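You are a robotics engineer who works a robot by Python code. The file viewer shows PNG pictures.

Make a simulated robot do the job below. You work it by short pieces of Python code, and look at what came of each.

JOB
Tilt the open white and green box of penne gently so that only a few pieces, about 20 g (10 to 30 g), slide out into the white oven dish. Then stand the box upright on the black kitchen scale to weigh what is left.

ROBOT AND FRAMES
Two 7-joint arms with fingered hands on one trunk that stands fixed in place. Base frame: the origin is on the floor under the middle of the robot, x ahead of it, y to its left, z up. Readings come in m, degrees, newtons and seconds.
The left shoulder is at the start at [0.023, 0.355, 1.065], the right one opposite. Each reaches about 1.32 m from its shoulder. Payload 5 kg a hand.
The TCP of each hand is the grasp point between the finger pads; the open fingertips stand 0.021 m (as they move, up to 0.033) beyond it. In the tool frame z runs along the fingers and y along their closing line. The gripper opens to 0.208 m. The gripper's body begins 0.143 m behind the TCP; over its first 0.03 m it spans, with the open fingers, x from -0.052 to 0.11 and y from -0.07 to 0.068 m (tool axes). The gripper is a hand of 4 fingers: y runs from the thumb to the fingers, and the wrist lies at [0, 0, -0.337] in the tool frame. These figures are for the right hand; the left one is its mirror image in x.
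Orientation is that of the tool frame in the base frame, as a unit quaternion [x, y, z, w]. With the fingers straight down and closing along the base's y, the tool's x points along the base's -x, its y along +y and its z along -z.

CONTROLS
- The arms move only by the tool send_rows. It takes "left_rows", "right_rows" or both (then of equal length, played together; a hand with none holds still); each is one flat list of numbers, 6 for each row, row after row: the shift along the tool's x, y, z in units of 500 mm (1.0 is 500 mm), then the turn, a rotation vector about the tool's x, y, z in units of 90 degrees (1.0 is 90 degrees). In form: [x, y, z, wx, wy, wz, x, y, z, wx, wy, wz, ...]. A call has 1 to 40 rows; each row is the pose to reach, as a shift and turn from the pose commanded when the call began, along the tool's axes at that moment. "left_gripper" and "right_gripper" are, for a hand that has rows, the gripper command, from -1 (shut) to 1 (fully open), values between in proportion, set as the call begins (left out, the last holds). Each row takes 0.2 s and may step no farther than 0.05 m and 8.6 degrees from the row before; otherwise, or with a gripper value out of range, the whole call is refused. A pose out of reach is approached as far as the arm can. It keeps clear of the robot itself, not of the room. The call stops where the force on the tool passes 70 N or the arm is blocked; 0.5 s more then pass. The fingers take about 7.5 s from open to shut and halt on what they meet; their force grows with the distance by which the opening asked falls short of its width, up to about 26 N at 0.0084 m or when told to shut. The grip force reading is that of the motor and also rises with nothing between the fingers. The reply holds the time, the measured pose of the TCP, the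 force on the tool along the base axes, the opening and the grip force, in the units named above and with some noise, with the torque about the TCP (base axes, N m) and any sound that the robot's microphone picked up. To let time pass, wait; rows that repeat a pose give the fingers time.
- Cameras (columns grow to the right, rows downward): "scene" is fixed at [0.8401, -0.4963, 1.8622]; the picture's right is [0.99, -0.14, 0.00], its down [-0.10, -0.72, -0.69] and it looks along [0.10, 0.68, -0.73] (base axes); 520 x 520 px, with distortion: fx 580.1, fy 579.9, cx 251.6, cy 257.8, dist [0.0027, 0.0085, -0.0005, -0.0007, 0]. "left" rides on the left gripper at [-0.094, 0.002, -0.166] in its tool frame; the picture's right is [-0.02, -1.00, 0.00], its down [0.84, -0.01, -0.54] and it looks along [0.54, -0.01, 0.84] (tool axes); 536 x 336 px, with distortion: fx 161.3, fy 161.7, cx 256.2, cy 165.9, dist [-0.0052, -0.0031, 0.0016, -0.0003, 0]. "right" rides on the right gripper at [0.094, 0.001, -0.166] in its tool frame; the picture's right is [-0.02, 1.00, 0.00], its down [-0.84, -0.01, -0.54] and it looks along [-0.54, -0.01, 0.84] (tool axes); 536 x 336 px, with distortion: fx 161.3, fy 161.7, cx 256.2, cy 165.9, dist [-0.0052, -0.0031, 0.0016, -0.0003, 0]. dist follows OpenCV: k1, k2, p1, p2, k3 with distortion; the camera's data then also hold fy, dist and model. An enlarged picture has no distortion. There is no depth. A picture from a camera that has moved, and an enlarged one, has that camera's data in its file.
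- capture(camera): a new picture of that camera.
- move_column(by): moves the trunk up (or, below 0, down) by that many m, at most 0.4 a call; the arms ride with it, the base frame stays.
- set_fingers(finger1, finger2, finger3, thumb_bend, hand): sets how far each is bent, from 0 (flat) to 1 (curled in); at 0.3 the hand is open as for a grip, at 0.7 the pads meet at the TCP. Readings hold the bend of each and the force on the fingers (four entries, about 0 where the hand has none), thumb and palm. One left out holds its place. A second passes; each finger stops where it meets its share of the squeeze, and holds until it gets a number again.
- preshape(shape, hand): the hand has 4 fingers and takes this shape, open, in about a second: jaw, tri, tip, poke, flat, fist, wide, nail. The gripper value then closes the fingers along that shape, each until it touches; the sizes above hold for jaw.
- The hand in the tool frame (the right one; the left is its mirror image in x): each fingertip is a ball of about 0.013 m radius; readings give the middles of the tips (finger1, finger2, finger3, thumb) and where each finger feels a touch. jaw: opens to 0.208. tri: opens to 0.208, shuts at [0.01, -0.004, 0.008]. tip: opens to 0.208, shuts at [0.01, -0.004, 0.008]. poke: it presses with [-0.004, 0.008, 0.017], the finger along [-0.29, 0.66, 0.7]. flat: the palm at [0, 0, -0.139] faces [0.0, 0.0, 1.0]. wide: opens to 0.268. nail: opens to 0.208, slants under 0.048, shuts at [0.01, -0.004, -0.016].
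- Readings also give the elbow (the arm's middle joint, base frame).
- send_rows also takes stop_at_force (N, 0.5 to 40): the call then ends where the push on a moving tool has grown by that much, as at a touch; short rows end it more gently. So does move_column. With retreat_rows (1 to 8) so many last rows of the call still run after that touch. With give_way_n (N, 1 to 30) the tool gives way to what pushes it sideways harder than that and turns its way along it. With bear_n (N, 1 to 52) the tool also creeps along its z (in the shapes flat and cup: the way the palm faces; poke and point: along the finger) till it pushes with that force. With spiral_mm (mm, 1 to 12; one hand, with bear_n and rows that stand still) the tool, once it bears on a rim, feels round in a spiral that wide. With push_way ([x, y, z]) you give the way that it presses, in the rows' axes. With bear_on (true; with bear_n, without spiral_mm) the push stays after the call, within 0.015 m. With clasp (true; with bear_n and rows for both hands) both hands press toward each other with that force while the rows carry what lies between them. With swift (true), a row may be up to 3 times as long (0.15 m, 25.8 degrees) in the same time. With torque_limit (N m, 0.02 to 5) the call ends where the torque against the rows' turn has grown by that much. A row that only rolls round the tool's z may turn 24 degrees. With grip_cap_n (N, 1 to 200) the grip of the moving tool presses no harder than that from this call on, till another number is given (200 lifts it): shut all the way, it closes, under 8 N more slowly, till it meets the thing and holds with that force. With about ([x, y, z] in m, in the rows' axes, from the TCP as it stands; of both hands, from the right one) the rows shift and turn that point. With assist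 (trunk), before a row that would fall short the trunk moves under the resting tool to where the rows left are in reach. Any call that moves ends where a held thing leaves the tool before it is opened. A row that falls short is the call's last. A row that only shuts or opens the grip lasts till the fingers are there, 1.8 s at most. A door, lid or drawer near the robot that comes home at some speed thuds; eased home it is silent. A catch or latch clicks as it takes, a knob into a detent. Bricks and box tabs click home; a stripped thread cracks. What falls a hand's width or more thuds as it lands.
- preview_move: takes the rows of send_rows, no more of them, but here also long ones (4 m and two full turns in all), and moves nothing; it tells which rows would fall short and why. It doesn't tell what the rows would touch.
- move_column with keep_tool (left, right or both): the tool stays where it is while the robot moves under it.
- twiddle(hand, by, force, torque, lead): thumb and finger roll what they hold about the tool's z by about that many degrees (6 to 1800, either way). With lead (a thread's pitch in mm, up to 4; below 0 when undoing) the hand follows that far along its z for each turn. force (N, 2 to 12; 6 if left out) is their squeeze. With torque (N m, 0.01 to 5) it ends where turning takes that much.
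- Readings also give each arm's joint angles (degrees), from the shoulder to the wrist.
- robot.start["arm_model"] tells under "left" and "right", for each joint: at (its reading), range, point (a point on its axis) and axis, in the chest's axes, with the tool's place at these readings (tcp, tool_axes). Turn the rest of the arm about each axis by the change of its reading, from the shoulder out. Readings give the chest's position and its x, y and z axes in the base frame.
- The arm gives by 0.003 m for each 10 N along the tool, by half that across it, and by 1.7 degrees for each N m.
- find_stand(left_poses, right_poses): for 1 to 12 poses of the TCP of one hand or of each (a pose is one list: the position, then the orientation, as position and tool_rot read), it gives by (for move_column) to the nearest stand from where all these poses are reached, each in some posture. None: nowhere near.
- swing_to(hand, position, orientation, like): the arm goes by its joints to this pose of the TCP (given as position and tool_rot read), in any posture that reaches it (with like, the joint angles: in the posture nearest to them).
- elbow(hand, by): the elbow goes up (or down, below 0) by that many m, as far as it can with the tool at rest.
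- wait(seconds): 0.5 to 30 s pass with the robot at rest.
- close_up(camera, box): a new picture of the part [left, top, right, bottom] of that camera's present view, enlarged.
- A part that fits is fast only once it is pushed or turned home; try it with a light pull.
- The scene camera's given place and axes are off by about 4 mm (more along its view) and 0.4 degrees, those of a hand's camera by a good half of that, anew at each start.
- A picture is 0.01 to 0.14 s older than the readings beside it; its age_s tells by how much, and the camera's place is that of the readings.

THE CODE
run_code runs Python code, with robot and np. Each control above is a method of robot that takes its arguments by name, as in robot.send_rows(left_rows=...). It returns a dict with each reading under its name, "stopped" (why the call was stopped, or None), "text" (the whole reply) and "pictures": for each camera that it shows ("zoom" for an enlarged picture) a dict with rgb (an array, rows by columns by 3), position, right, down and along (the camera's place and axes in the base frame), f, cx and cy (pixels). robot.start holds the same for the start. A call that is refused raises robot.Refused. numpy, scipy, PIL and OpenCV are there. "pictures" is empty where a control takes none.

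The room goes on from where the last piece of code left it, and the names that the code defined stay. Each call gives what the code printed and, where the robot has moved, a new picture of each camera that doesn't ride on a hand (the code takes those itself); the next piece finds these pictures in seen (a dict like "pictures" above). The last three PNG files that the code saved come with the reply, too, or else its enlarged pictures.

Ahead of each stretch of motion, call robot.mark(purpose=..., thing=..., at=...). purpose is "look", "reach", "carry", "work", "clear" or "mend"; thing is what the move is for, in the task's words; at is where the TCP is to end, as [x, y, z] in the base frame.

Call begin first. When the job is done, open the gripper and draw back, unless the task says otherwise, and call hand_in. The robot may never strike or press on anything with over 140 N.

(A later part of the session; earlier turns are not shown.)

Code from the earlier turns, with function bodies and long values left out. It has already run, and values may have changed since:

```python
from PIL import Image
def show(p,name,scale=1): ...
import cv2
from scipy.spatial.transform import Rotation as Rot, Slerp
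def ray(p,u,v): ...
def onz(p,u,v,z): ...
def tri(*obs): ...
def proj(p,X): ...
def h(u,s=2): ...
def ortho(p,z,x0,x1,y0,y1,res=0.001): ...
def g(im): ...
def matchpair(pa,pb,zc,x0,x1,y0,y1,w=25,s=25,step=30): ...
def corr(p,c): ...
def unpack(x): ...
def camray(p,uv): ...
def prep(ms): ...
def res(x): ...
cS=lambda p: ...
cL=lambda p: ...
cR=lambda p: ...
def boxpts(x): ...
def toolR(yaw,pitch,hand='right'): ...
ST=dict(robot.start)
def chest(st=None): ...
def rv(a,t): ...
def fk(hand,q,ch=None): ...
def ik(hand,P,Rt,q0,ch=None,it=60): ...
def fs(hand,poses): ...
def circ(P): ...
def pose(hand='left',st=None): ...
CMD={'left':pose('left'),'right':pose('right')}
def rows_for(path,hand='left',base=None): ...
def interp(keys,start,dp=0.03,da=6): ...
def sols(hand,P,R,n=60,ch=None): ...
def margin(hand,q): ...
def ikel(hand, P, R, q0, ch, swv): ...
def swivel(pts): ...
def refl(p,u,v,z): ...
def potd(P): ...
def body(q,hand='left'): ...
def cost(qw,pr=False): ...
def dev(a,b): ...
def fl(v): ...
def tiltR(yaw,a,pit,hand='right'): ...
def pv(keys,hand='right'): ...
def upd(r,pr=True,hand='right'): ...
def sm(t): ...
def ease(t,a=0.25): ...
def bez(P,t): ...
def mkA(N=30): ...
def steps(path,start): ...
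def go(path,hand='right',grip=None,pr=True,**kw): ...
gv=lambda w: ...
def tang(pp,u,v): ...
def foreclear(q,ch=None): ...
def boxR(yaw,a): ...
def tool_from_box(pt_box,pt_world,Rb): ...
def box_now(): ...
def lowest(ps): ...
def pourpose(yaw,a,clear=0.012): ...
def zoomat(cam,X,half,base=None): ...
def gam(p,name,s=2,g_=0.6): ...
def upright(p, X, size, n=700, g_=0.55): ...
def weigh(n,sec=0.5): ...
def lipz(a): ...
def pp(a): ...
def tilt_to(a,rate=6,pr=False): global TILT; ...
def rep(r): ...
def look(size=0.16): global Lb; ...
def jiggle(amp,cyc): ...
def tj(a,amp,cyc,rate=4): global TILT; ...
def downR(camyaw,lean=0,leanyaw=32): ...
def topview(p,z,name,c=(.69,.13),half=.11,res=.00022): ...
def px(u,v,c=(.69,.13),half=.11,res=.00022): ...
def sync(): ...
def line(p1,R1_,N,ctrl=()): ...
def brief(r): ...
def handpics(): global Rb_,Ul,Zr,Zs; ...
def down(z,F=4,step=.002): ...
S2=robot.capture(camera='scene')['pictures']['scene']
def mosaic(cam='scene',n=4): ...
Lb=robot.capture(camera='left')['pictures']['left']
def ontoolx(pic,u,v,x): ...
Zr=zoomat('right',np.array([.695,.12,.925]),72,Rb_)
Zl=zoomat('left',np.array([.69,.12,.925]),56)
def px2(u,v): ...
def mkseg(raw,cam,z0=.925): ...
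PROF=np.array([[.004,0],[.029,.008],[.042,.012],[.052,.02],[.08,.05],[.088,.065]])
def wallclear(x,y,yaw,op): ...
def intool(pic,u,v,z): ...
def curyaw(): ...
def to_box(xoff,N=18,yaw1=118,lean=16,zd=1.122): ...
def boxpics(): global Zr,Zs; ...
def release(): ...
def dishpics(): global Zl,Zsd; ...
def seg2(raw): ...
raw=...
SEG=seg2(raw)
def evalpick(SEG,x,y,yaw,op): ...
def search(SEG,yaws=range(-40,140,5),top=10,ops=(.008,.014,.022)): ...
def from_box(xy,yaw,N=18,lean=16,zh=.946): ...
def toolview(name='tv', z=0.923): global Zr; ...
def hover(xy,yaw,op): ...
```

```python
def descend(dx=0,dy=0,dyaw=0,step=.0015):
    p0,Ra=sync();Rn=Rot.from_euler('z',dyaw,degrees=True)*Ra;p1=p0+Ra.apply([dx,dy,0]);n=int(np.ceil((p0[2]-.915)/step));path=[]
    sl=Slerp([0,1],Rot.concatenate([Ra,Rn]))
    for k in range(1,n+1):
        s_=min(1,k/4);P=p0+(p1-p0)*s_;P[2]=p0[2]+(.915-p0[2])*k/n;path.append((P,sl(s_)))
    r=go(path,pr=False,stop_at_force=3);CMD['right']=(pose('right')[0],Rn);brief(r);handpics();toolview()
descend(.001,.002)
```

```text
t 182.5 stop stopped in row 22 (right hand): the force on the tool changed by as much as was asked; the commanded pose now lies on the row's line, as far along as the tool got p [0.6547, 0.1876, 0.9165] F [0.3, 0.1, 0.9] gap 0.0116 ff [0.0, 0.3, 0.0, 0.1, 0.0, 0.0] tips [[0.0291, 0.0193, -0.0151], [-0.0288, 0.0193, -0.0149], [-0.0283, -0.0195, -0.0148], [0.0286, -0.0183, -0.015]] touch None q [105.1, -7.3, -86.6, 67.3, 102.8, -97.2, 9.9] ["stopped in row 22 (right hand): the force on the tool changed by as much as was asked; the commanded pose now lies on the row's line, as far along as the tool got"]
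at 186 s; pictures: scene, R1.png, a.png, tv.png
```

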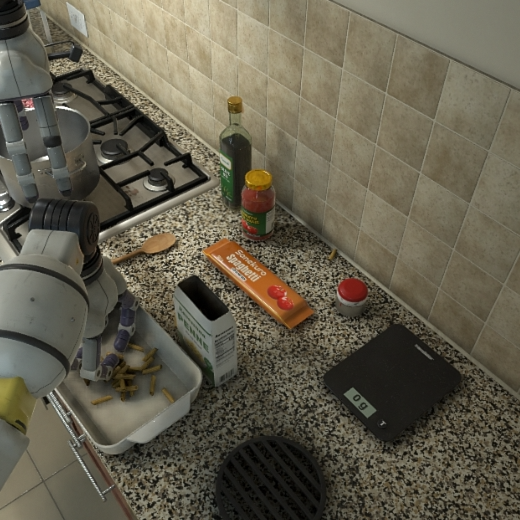

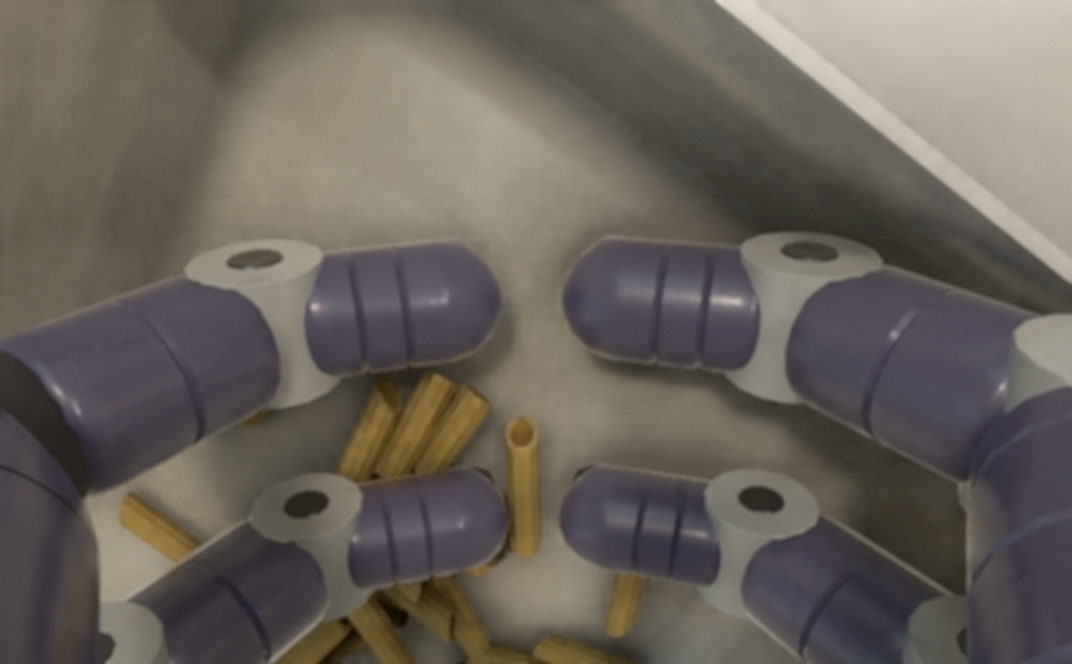

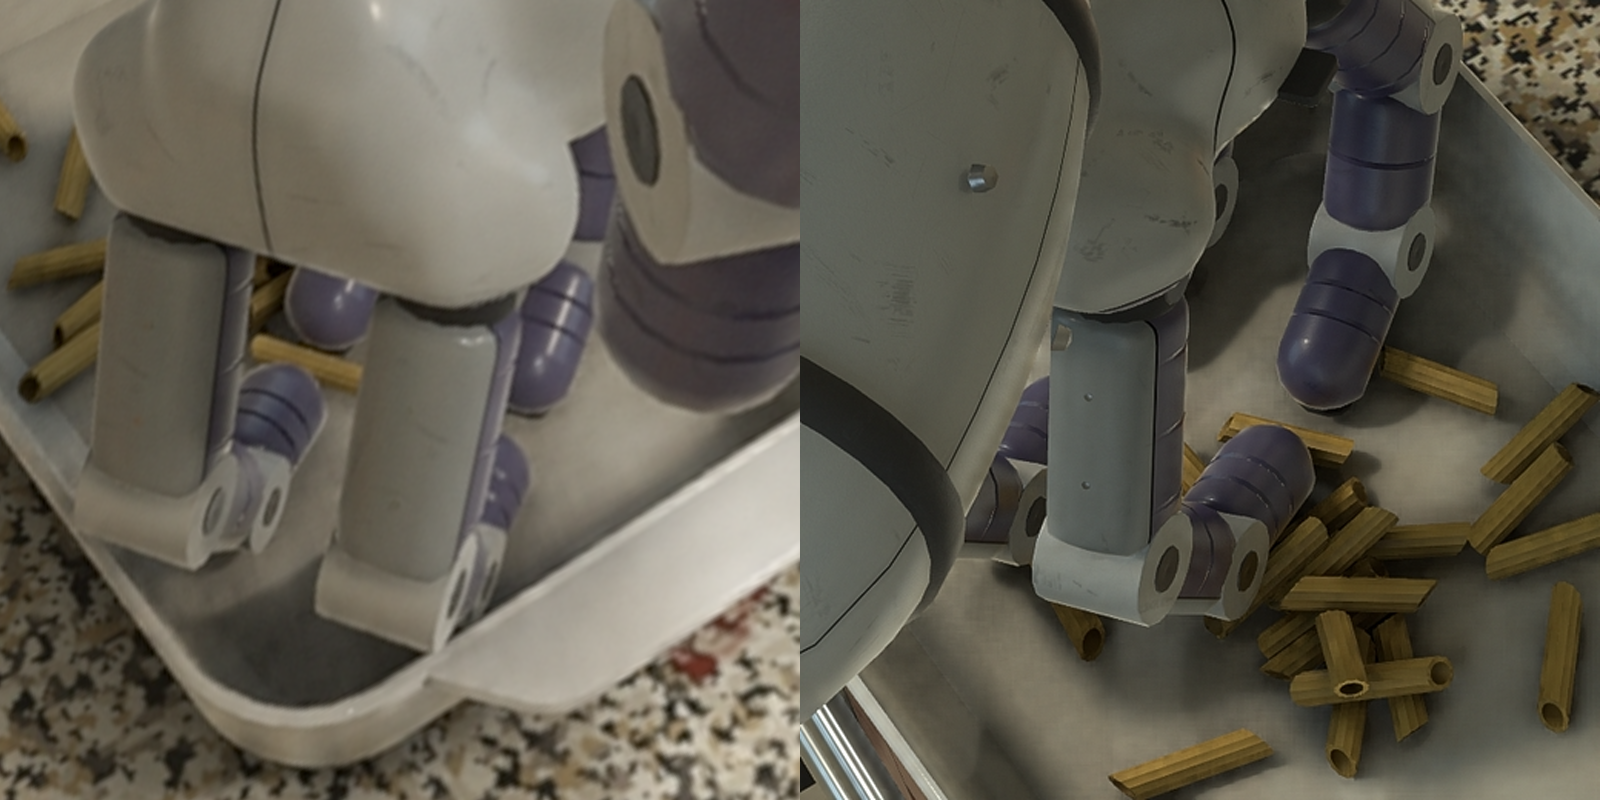

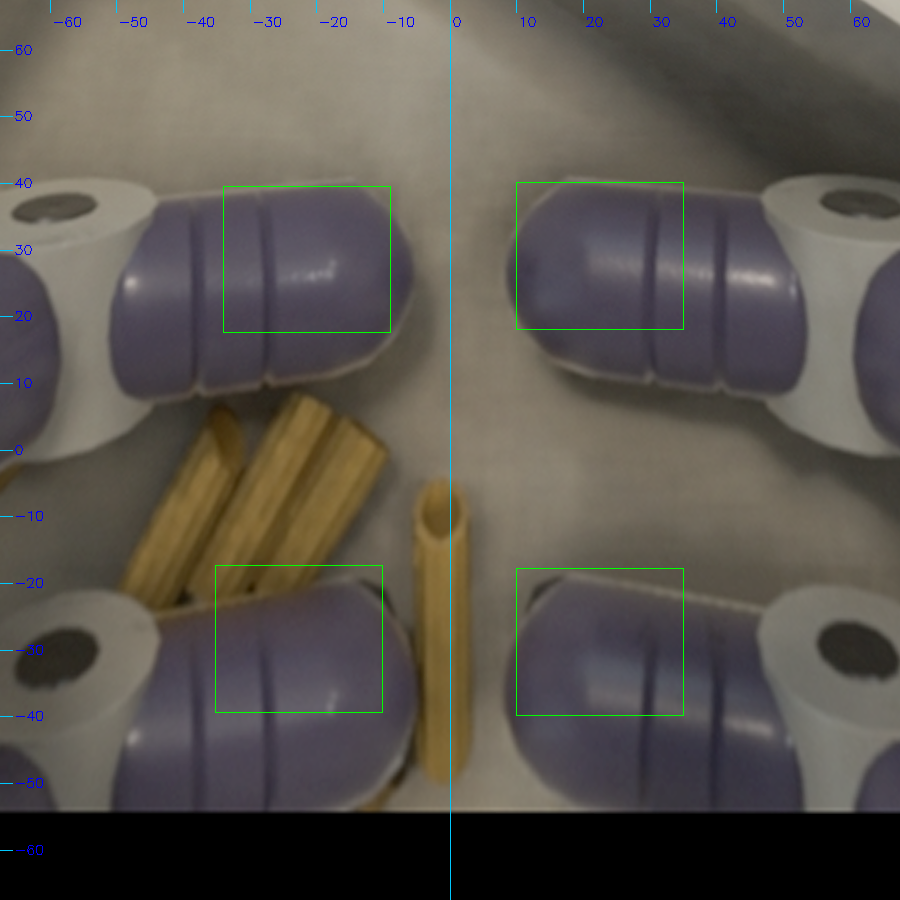

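```python
def closelift():
    sync();r=go([CMD['right']],pr=False,grip=gv(.0005),grip_cap_n=2);brief(r)
    p0,Ra=sync();r=go([(p0+[0,0,z],Ra) for z in (.001,.003,.006,.01,.015,.02,.026,.032,.038)],pr=False);brief(r)
    handpics()
closelift()
```

```text
t 190.4 stop None p [0.655, 0.1878, 0.9188] F [0.7, 0.16, 2.14] gap 0.0 ff [0.1, 0.1, 0.0, 0.0, 0.1, 0.0] tips [[0.0291, 0.0111, -0.0134], [-0.0292, 0.0097, -0.0139], [-0.0288, -0.0103, -0.0145], [0.0297, -0.0102, -0.014]] touch None q [105.2, -7.3, -86.5, 67.3, 102.8, -97.2, 10.0] []
t 192.8 stop None p [0.654, 0.1873, 0.9571] F [0.4, 0.0, -0.7] gap 0.0 ff [0.1, 0.0, 0.1, 0.1, 0.0, 0.1] tips [[0.029, 0.0106, -0.0131], [-0.0292, 0.0097, -0.0139], [-0.0295, -0.0112, -0.0142], [0.0288, -0.011, -0.0148]] touch None q [107.0, -7.9, -84.6, 65.2, 103.7, -99.7, 9.1] []
at 196 s; pictures: scene, R1.png, a.png
```

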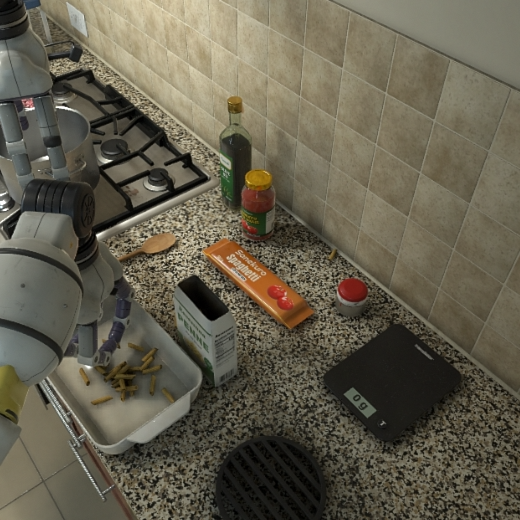

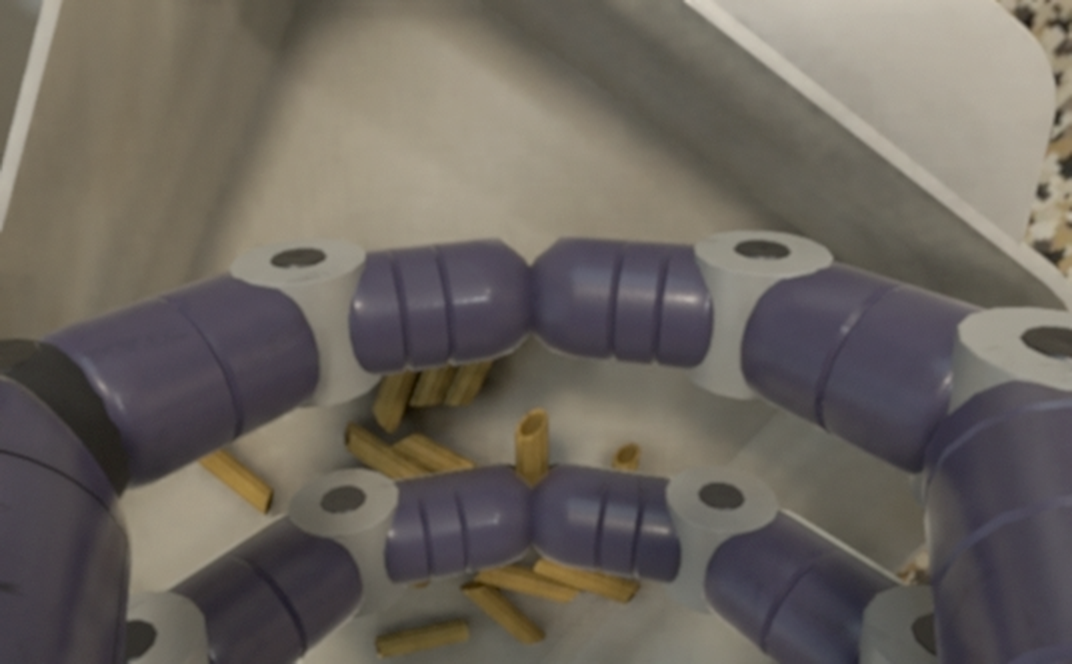

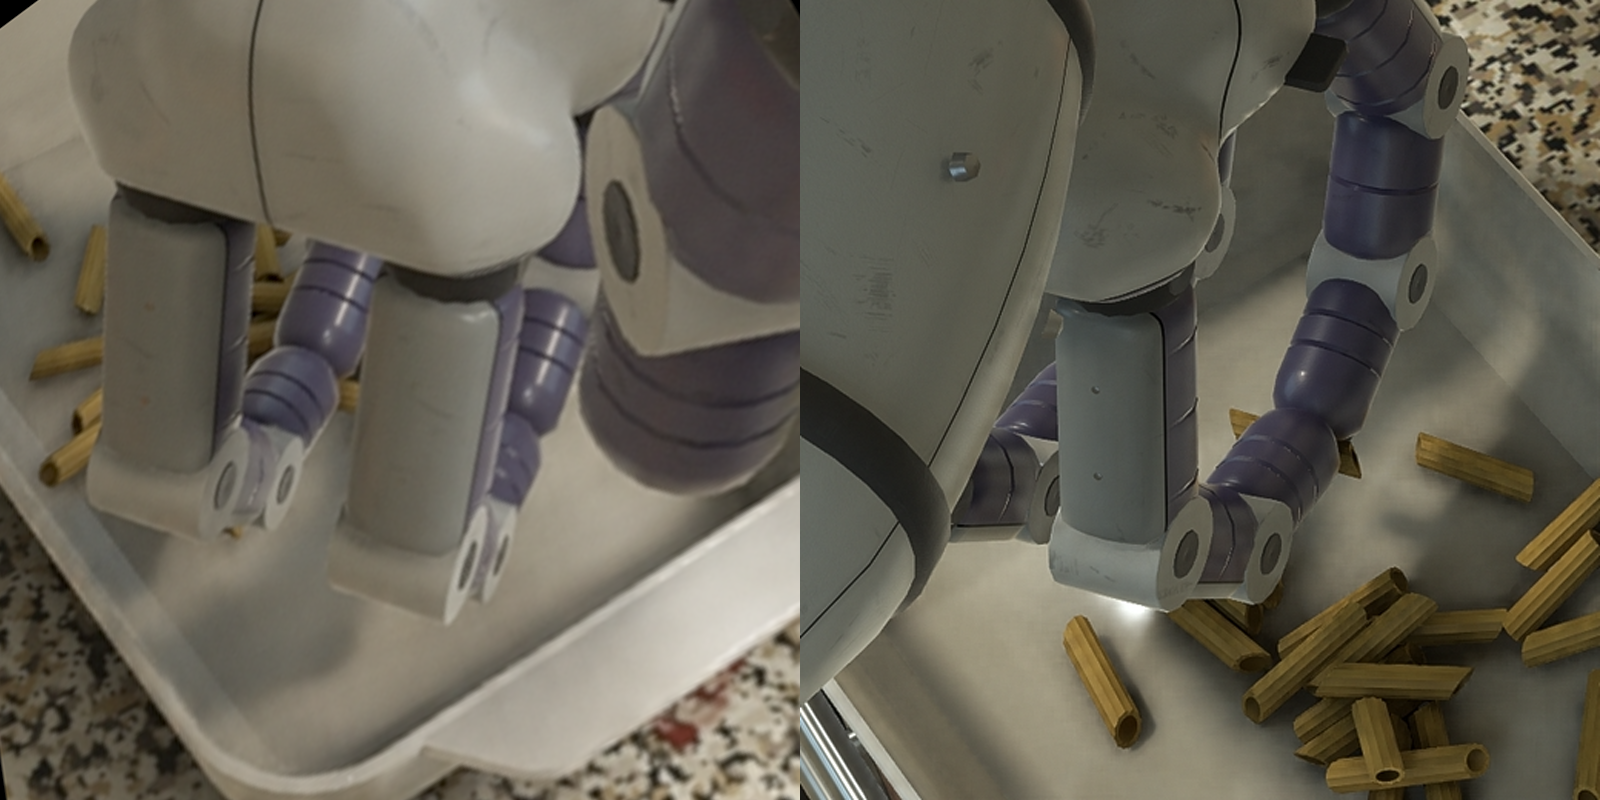

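```python
def deliver(xoff,lean):
    global LEAN
    path=to_box(xoff,zd=1.128,lean=lean);t=pv(path);print(steps(path,CMD['right']),t);assert t.startswith('every')
    robot.mark(purpose='mend',thing='surplus penne',at=fl(path[-1][0]));LEAN=lean
    r=go(path,pr=False);brief(r);boxpics();a=np.array(Image.open('box.png'))
    assert r['stopped'] is None and np.linalg.norm(pose('right')[0]-path[-1][0])<.007
    release();Image.fromarray(np.vstack([a,np.array(Image.open('box.png'))])).save('box.png');dishpics()
deliver(-.010,19)
```

```text
(np.float64(0.03320551986934625), np.float64(3.8995524954337815)) every row is in reach
t 202.9 stop None p [0.8505, 0.1516, 1.1225] F [0.3, -0.1, -0.9] gap 0.0 ff [0.1, 0.0, 0.0, 0.0, 0.0, 0.1] tips [[0.029, 0.0106, -0.0131], [-0.0292, 0.0097, -0.0139], [-0.0295, -0.0112, -0.0142], [0.0288, -0.011, -0.0148]] touch None q [116.4, -8.9, -85.6, 42.2, 98.8, -91.7, 25.4] []
t 205.4 stop None p [0.85, 0.152, 1.1229] F [0.0, 0.15, -0.02] gap 0.0142 ff [0.0, 0.1, 0.0, 0.0, 0.0, 0.1] tips [[0.0289, 0.0201, -0.016], [-0.0284, 0.0211, -0.0161], [-0.0295, -0.0203, -0.016], [0.0288, -0.0201, -0.0153]] touch None q [116.4, -8.8, -85.6, 42.4, 98.8, -91.6, 25.4] []
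at 206 s; pictures: scene, box.png, b.png, a.png
```

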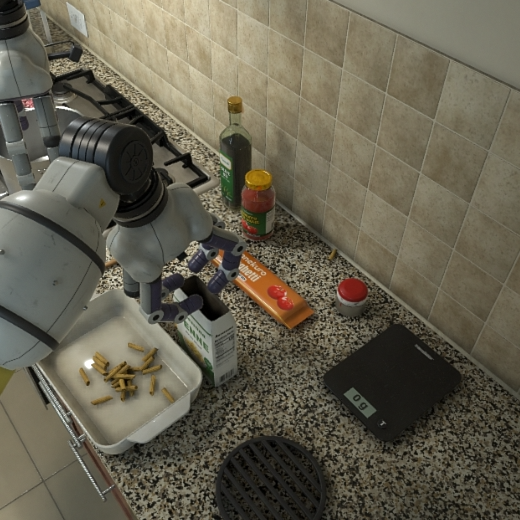

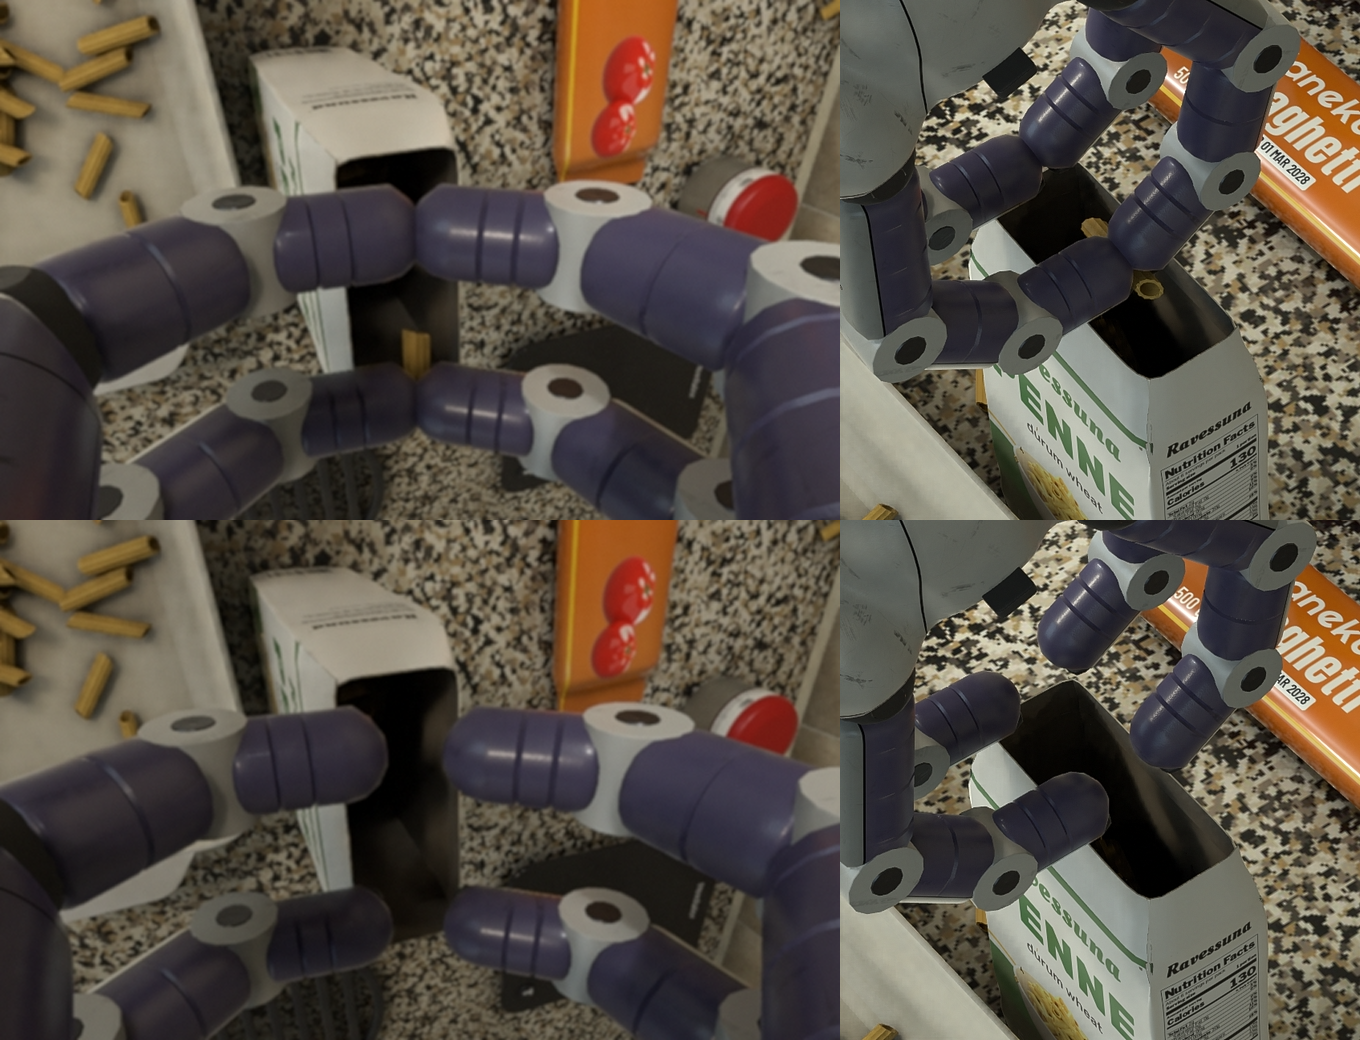

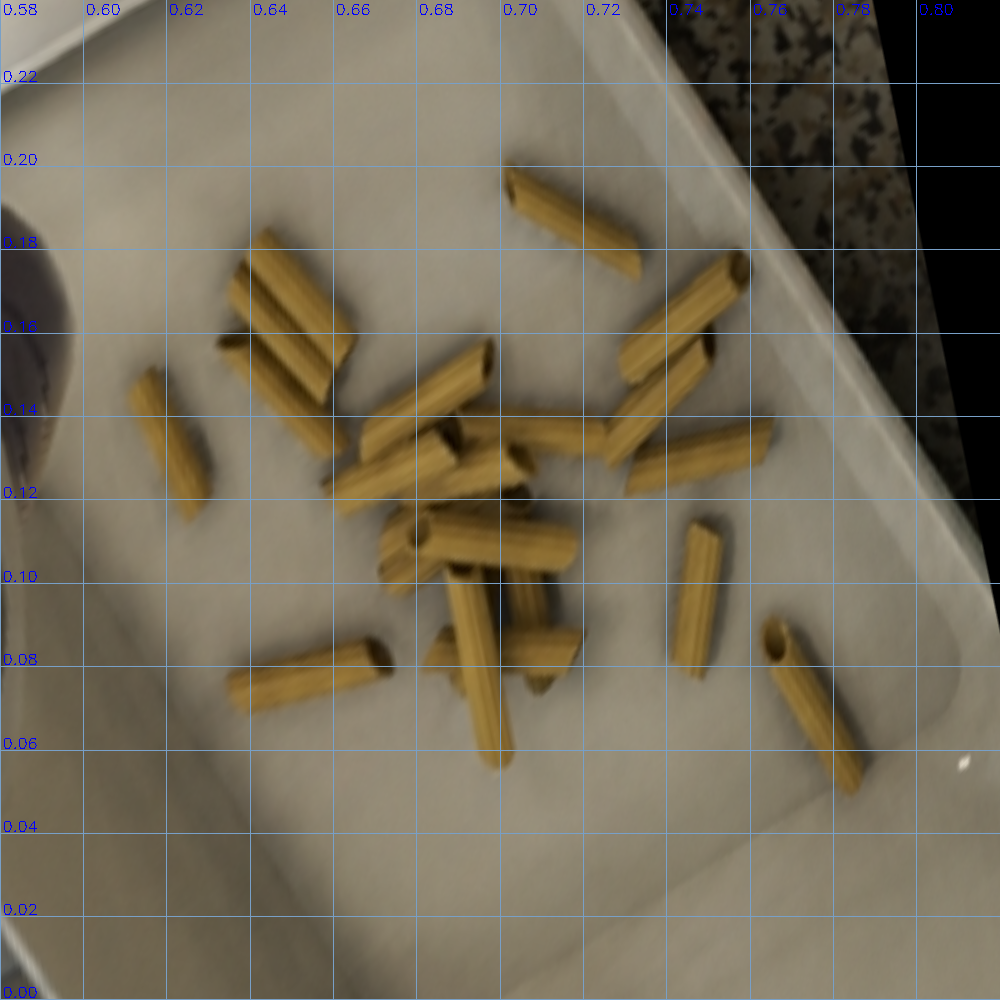

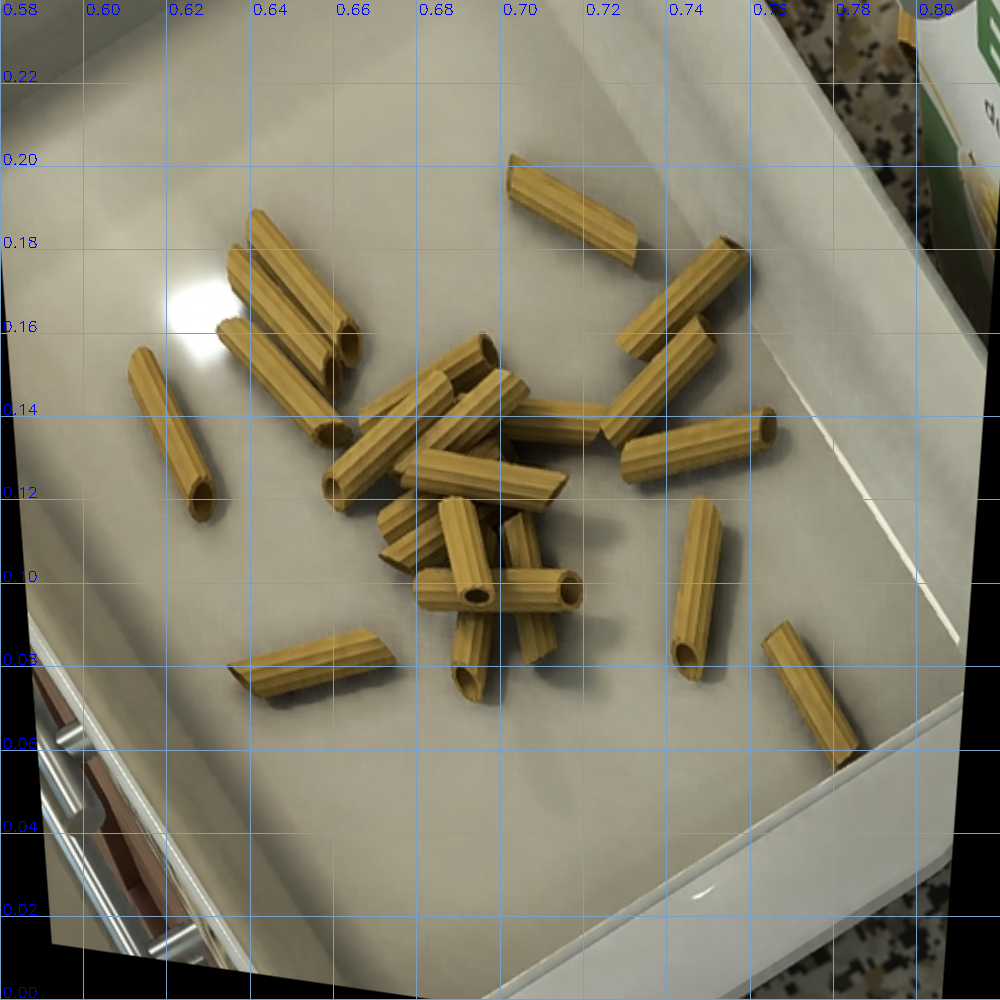

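```python
raw.pop('Q');raw.update({'U':(255,218,352,355,0,0),'S':(235,255,335,385,0,0),'T':(224,322,340,440,0,0),'N':(365,425,492,345,0,0),'a':(333,498,445,378,0,8),'b':(385,490,520,378,3,9),'c':(450,415,608,423,0,0),'d':(402,465,560,492,10,7),'e':(385,528,510,445,0,0),'f':(388,562,520,485,0,0)})
SEG=seg2(raw)
def hover(xy,yaw,op):
    path=from_box(xy,yaw,lean=LEAN,zh=.942);t=pv(path);print(steps(path,CMD['right']),t,'wall',wallclear(*xy,yaw,op));assert t.startswith('every')
    robot.mark(purpose='mend',thing='surplus penne',at=[*fl(xy),.918])
    r=go(path,pr=False,grip=gv(op));brief(r);toolview()
def aim(k,yaw,xo,yo):
    ex=np.array([np.cos(np.radians(yaw)),np.sin(np.radians(yaw))]);ey=np.array([ex[1],-ex[0]]);return SEG[k][5,:2]-xo*ex-yo*ey
hover(aim('U',127,-.029,-.005),127,.012)
```

```text
(np.float64(0.0357974687246434), np.float64(2.3979005402341547)) every row is in reach wall 0.0049541893506615114
t 209.7 stop None p [0.6432, 0.1963, 0.9413] F [0.6, 0.0, -0.2] gap 0.0122 ff [0.1, 0.0, 0.1, 0.0, 0.1, 0.0] tips [[0.0286, 0.0186, -0.0148], [-0.0287, 0.019, -0.0157], [-0.0292, -0.0189, -0.0165], [0.0292, -0.0188, -0.0149]] touch None q [107.2, -7.9, -86.2, 67.4, 104.3, -97.7, 40.0] []
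at 210 s; pictures: scene, tv.png
```

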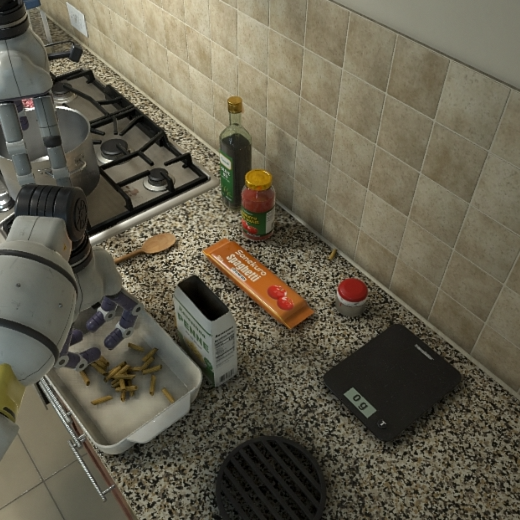

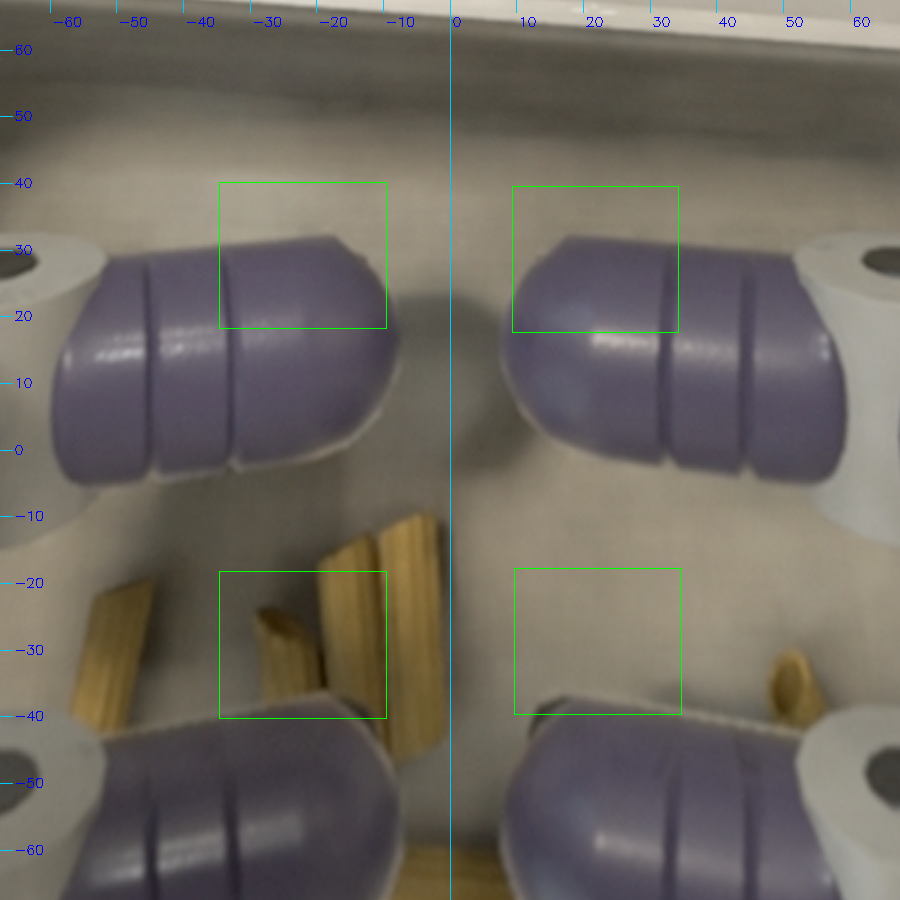

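```python
p0,Ra=sync();p1=p0+Ra.apply([0.002,-.0005,0]);p1[2]=.9215
path=[(np.array([p1[0],p1[1],z]),Ra) for z in np.r_[np.linspace(p0[2],.927,5)[1:],np.linspace(.927,.9215,6)[1:]]]
r=go(path,pr=False);brief(r);handpics();toolview()
```

```text
t 211.7 stop None p [0.6418, 0.1964, 0.9237] F [-0.2, 0.3, 1.9] gap 0.0122 ff [0.1, 0.1, 0.0, 0.1, 0.0, 0.0] tips [[0.0286, 0.0186, -0.0148], [-0.0287, 0.019, -0.0157], [-0.0297, -0.018, -0.0157], [0.0292, -0.0188, -0.0149]] touch None q [106.6, -7.7, -87.5, 68.6, 104.4, -96.1, 40.5] []
at 215 s; pictures: scene, R1.png, a.png, tv.png
```

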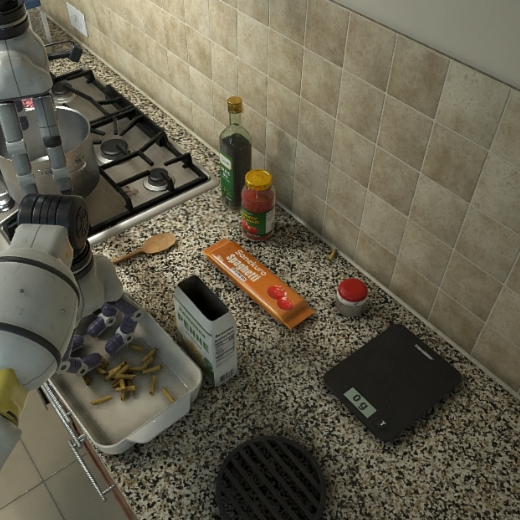

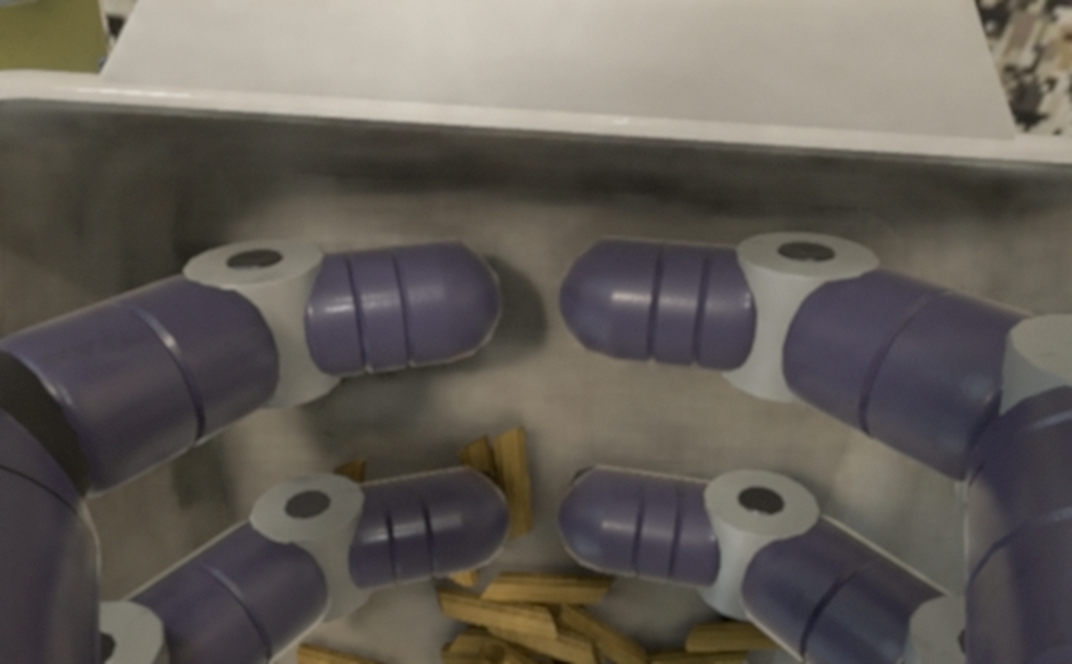

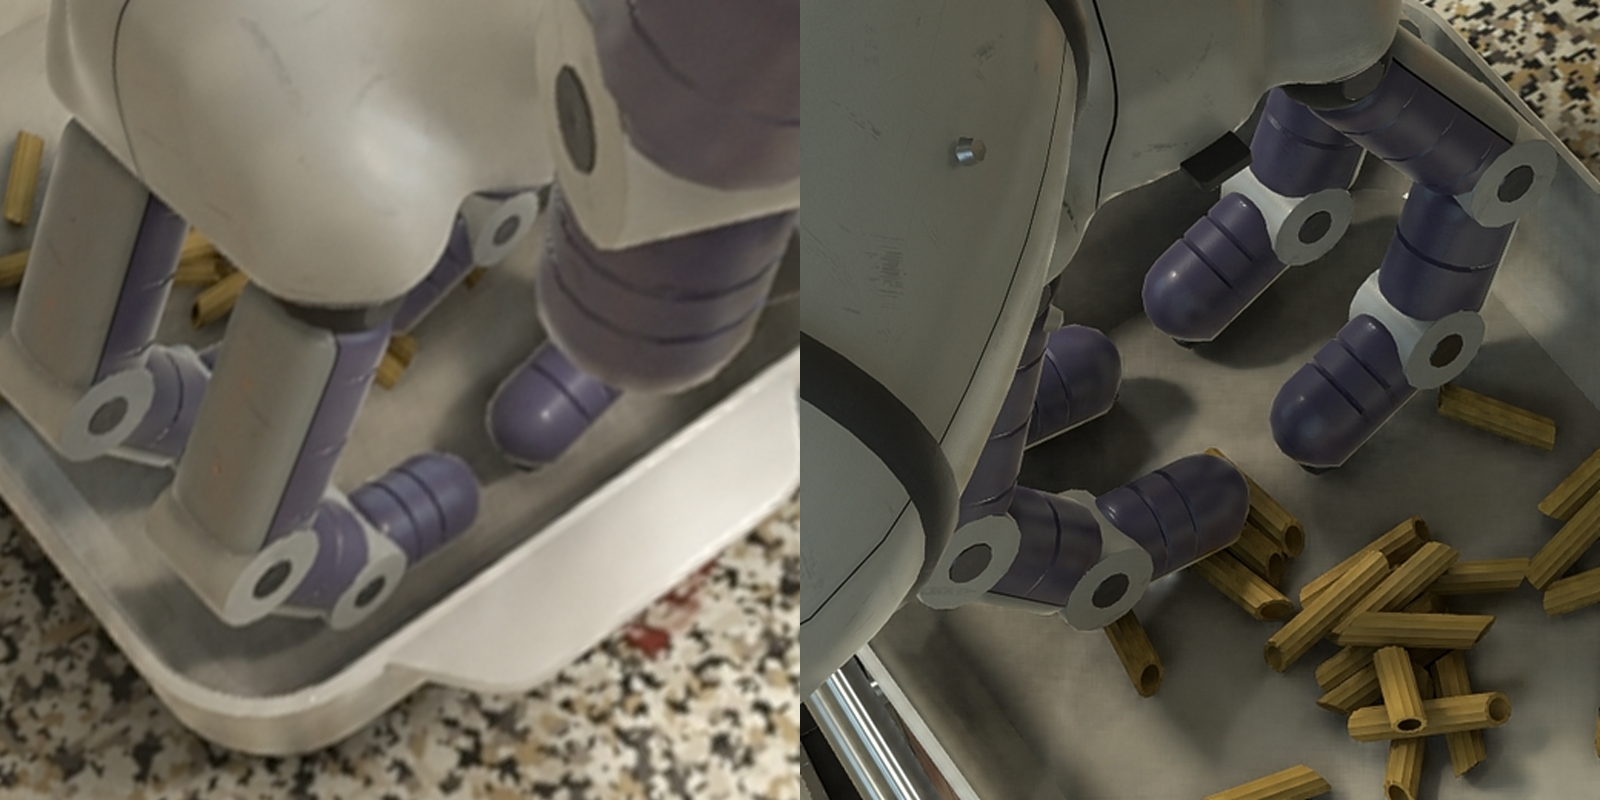

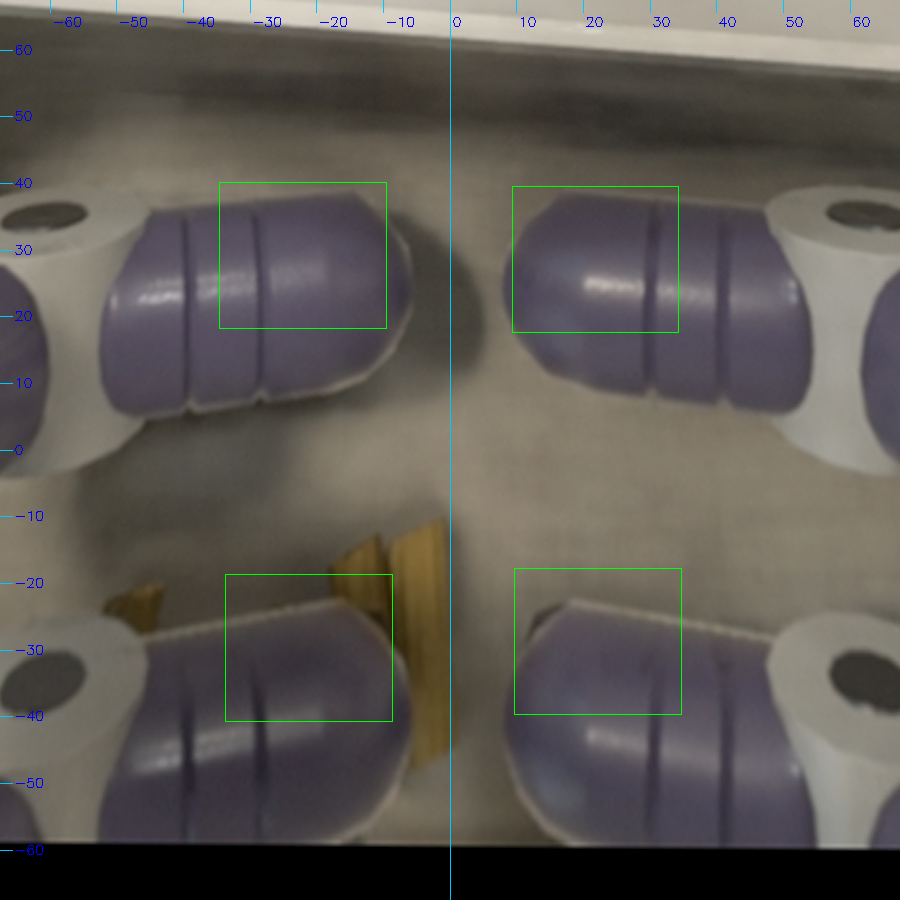

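```python
p0,Ra=sync()
r=go([(p0+[0,0,-z],Ra) for z in (.0005,.001,.0015,.002,.002,.002,.002)],pr=False);brief(r);print(r['right_moment']);handpics()
show(zoomat('scene',np.array([.655,.16,.925]),28,S2),'b',2)
```

```text
t 220.0 stop None p [0.641, 0.1965, 0.9209] F [0.09, 0.24, 2.09] gap 0.0118 ff [0.1, 0.1, 0.0, 0.1, 0.0, 0.0] tips [[0.0286, 0.0186, -0.0148], [-0.0287, 0.019, -0.0157], [-0.0297, -0.018, -0.0157], [0.0292, -0.0188, -0.0149]] touch None q [106.5, -7.7, -87.6, 68.6, 104.3, -96.1, 40.6] []
[-0.05, -0.04, 0.0]
at 224 s; pictures: scene, R1.png, a.png, b.png
```

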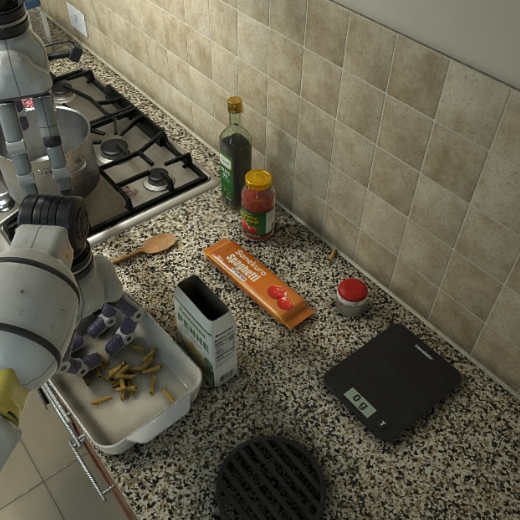

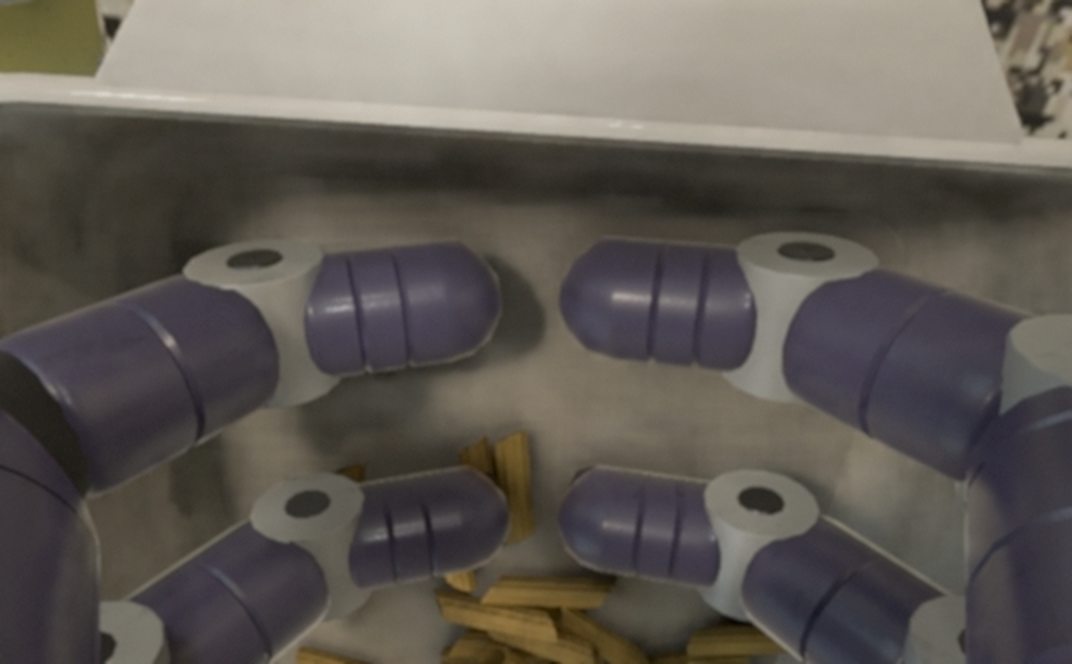

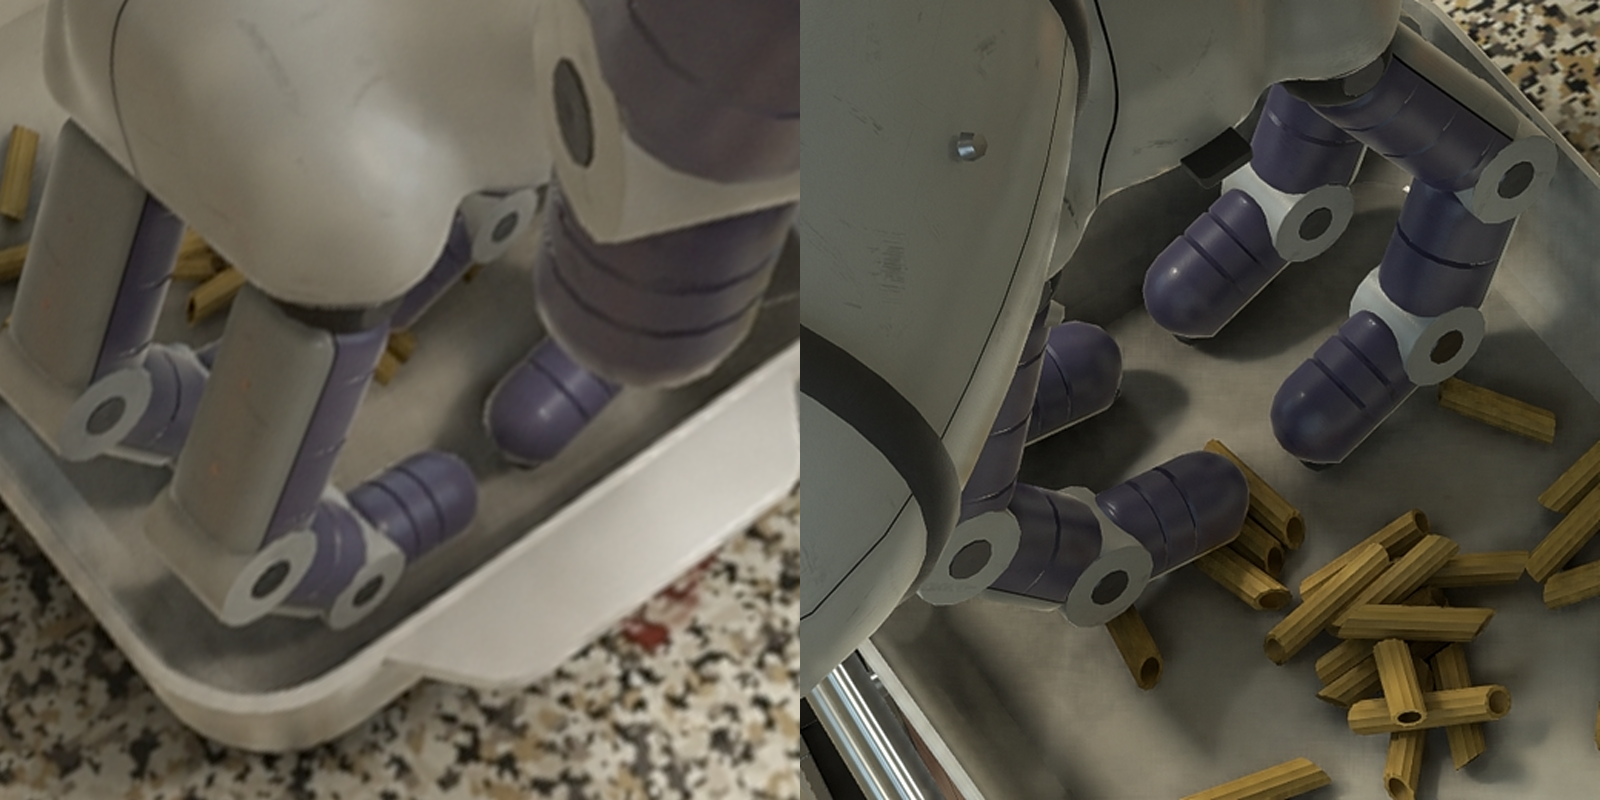

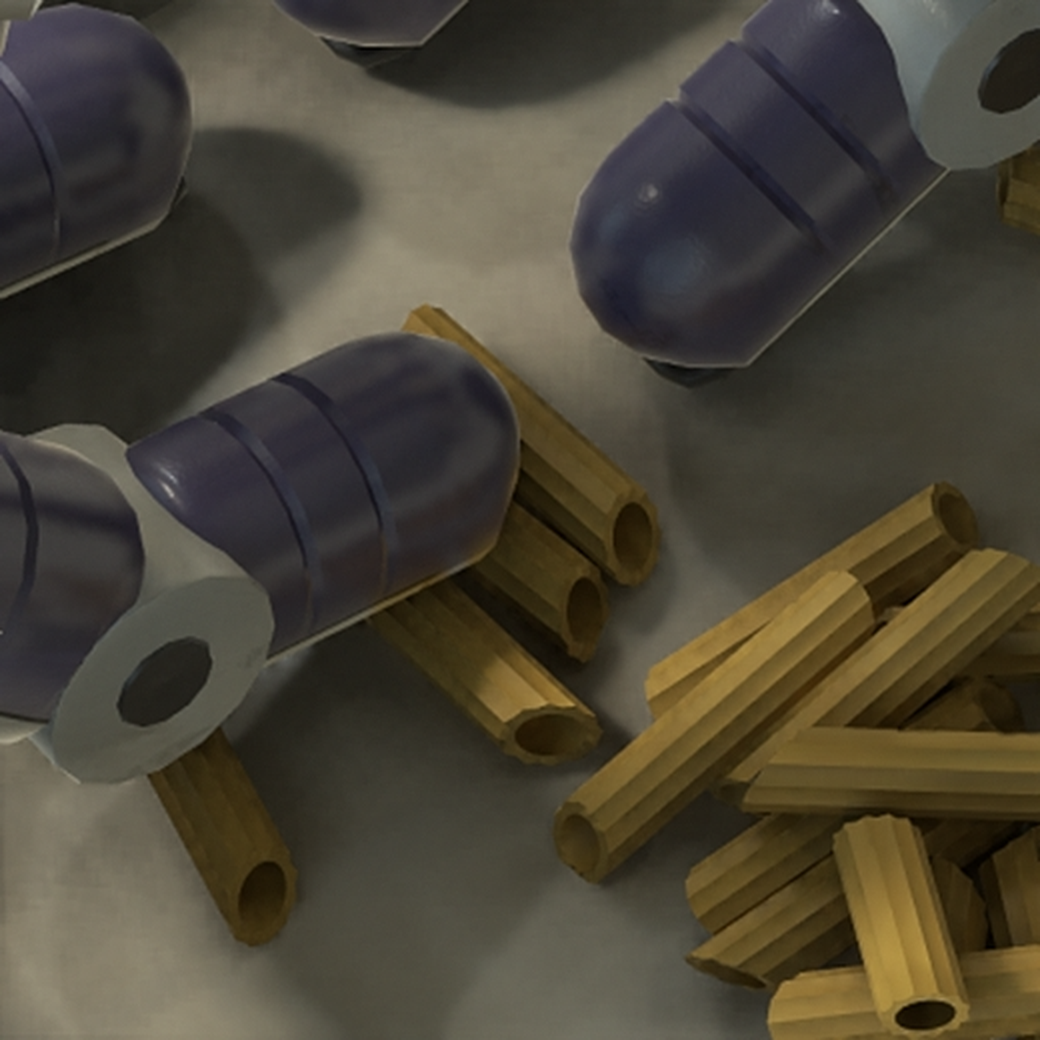

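```python
p0,Ra=sync();Rn=downR(125);p1=p0+Ra.apply([0,.009,0]);print(wallclear(p1[0],p1[1],125,.012))
sl=Slerp([0,1],Rot.concatenate([Ra,Rn]))
r=go([(p0+(p1-p0)*k/8+[0,0,-.0018*(k/8)**2],sl(k/8)) for k in range(1,9)],pr=False,stop_at_force=5);CMD['right']=(pose('right')[0],Rn);brief(r);print(r['right_moment']);handpics();toolview()
show(zoomat('scene',np.array([.655,.16,.925]),28,S2),'b',2)
```

```text
0.0030840132084867106
t 228.8 stop None p [0.6489, 0.2005, 0.9202] F [0.6, -1.2, 4.0] gap 0.0117 ff [0.1, 0.0, 0.1, 0.0, 0.0, 0.0] tips [[0.0286, 0.0186, -0.0148], [-0.0287, 0.019, -0.0157], [-0.0297, -0.018, -0.0157], [0.0292, -0.0188, -0.0149]] touch None q [106.4, -8.7, -87.8, 66.4, 104.1, -96.4, 40.8] []
[-0.17, 0.05, 0.01]
at 233 s; pictures: scene, a.png, tv.png, b.png
```

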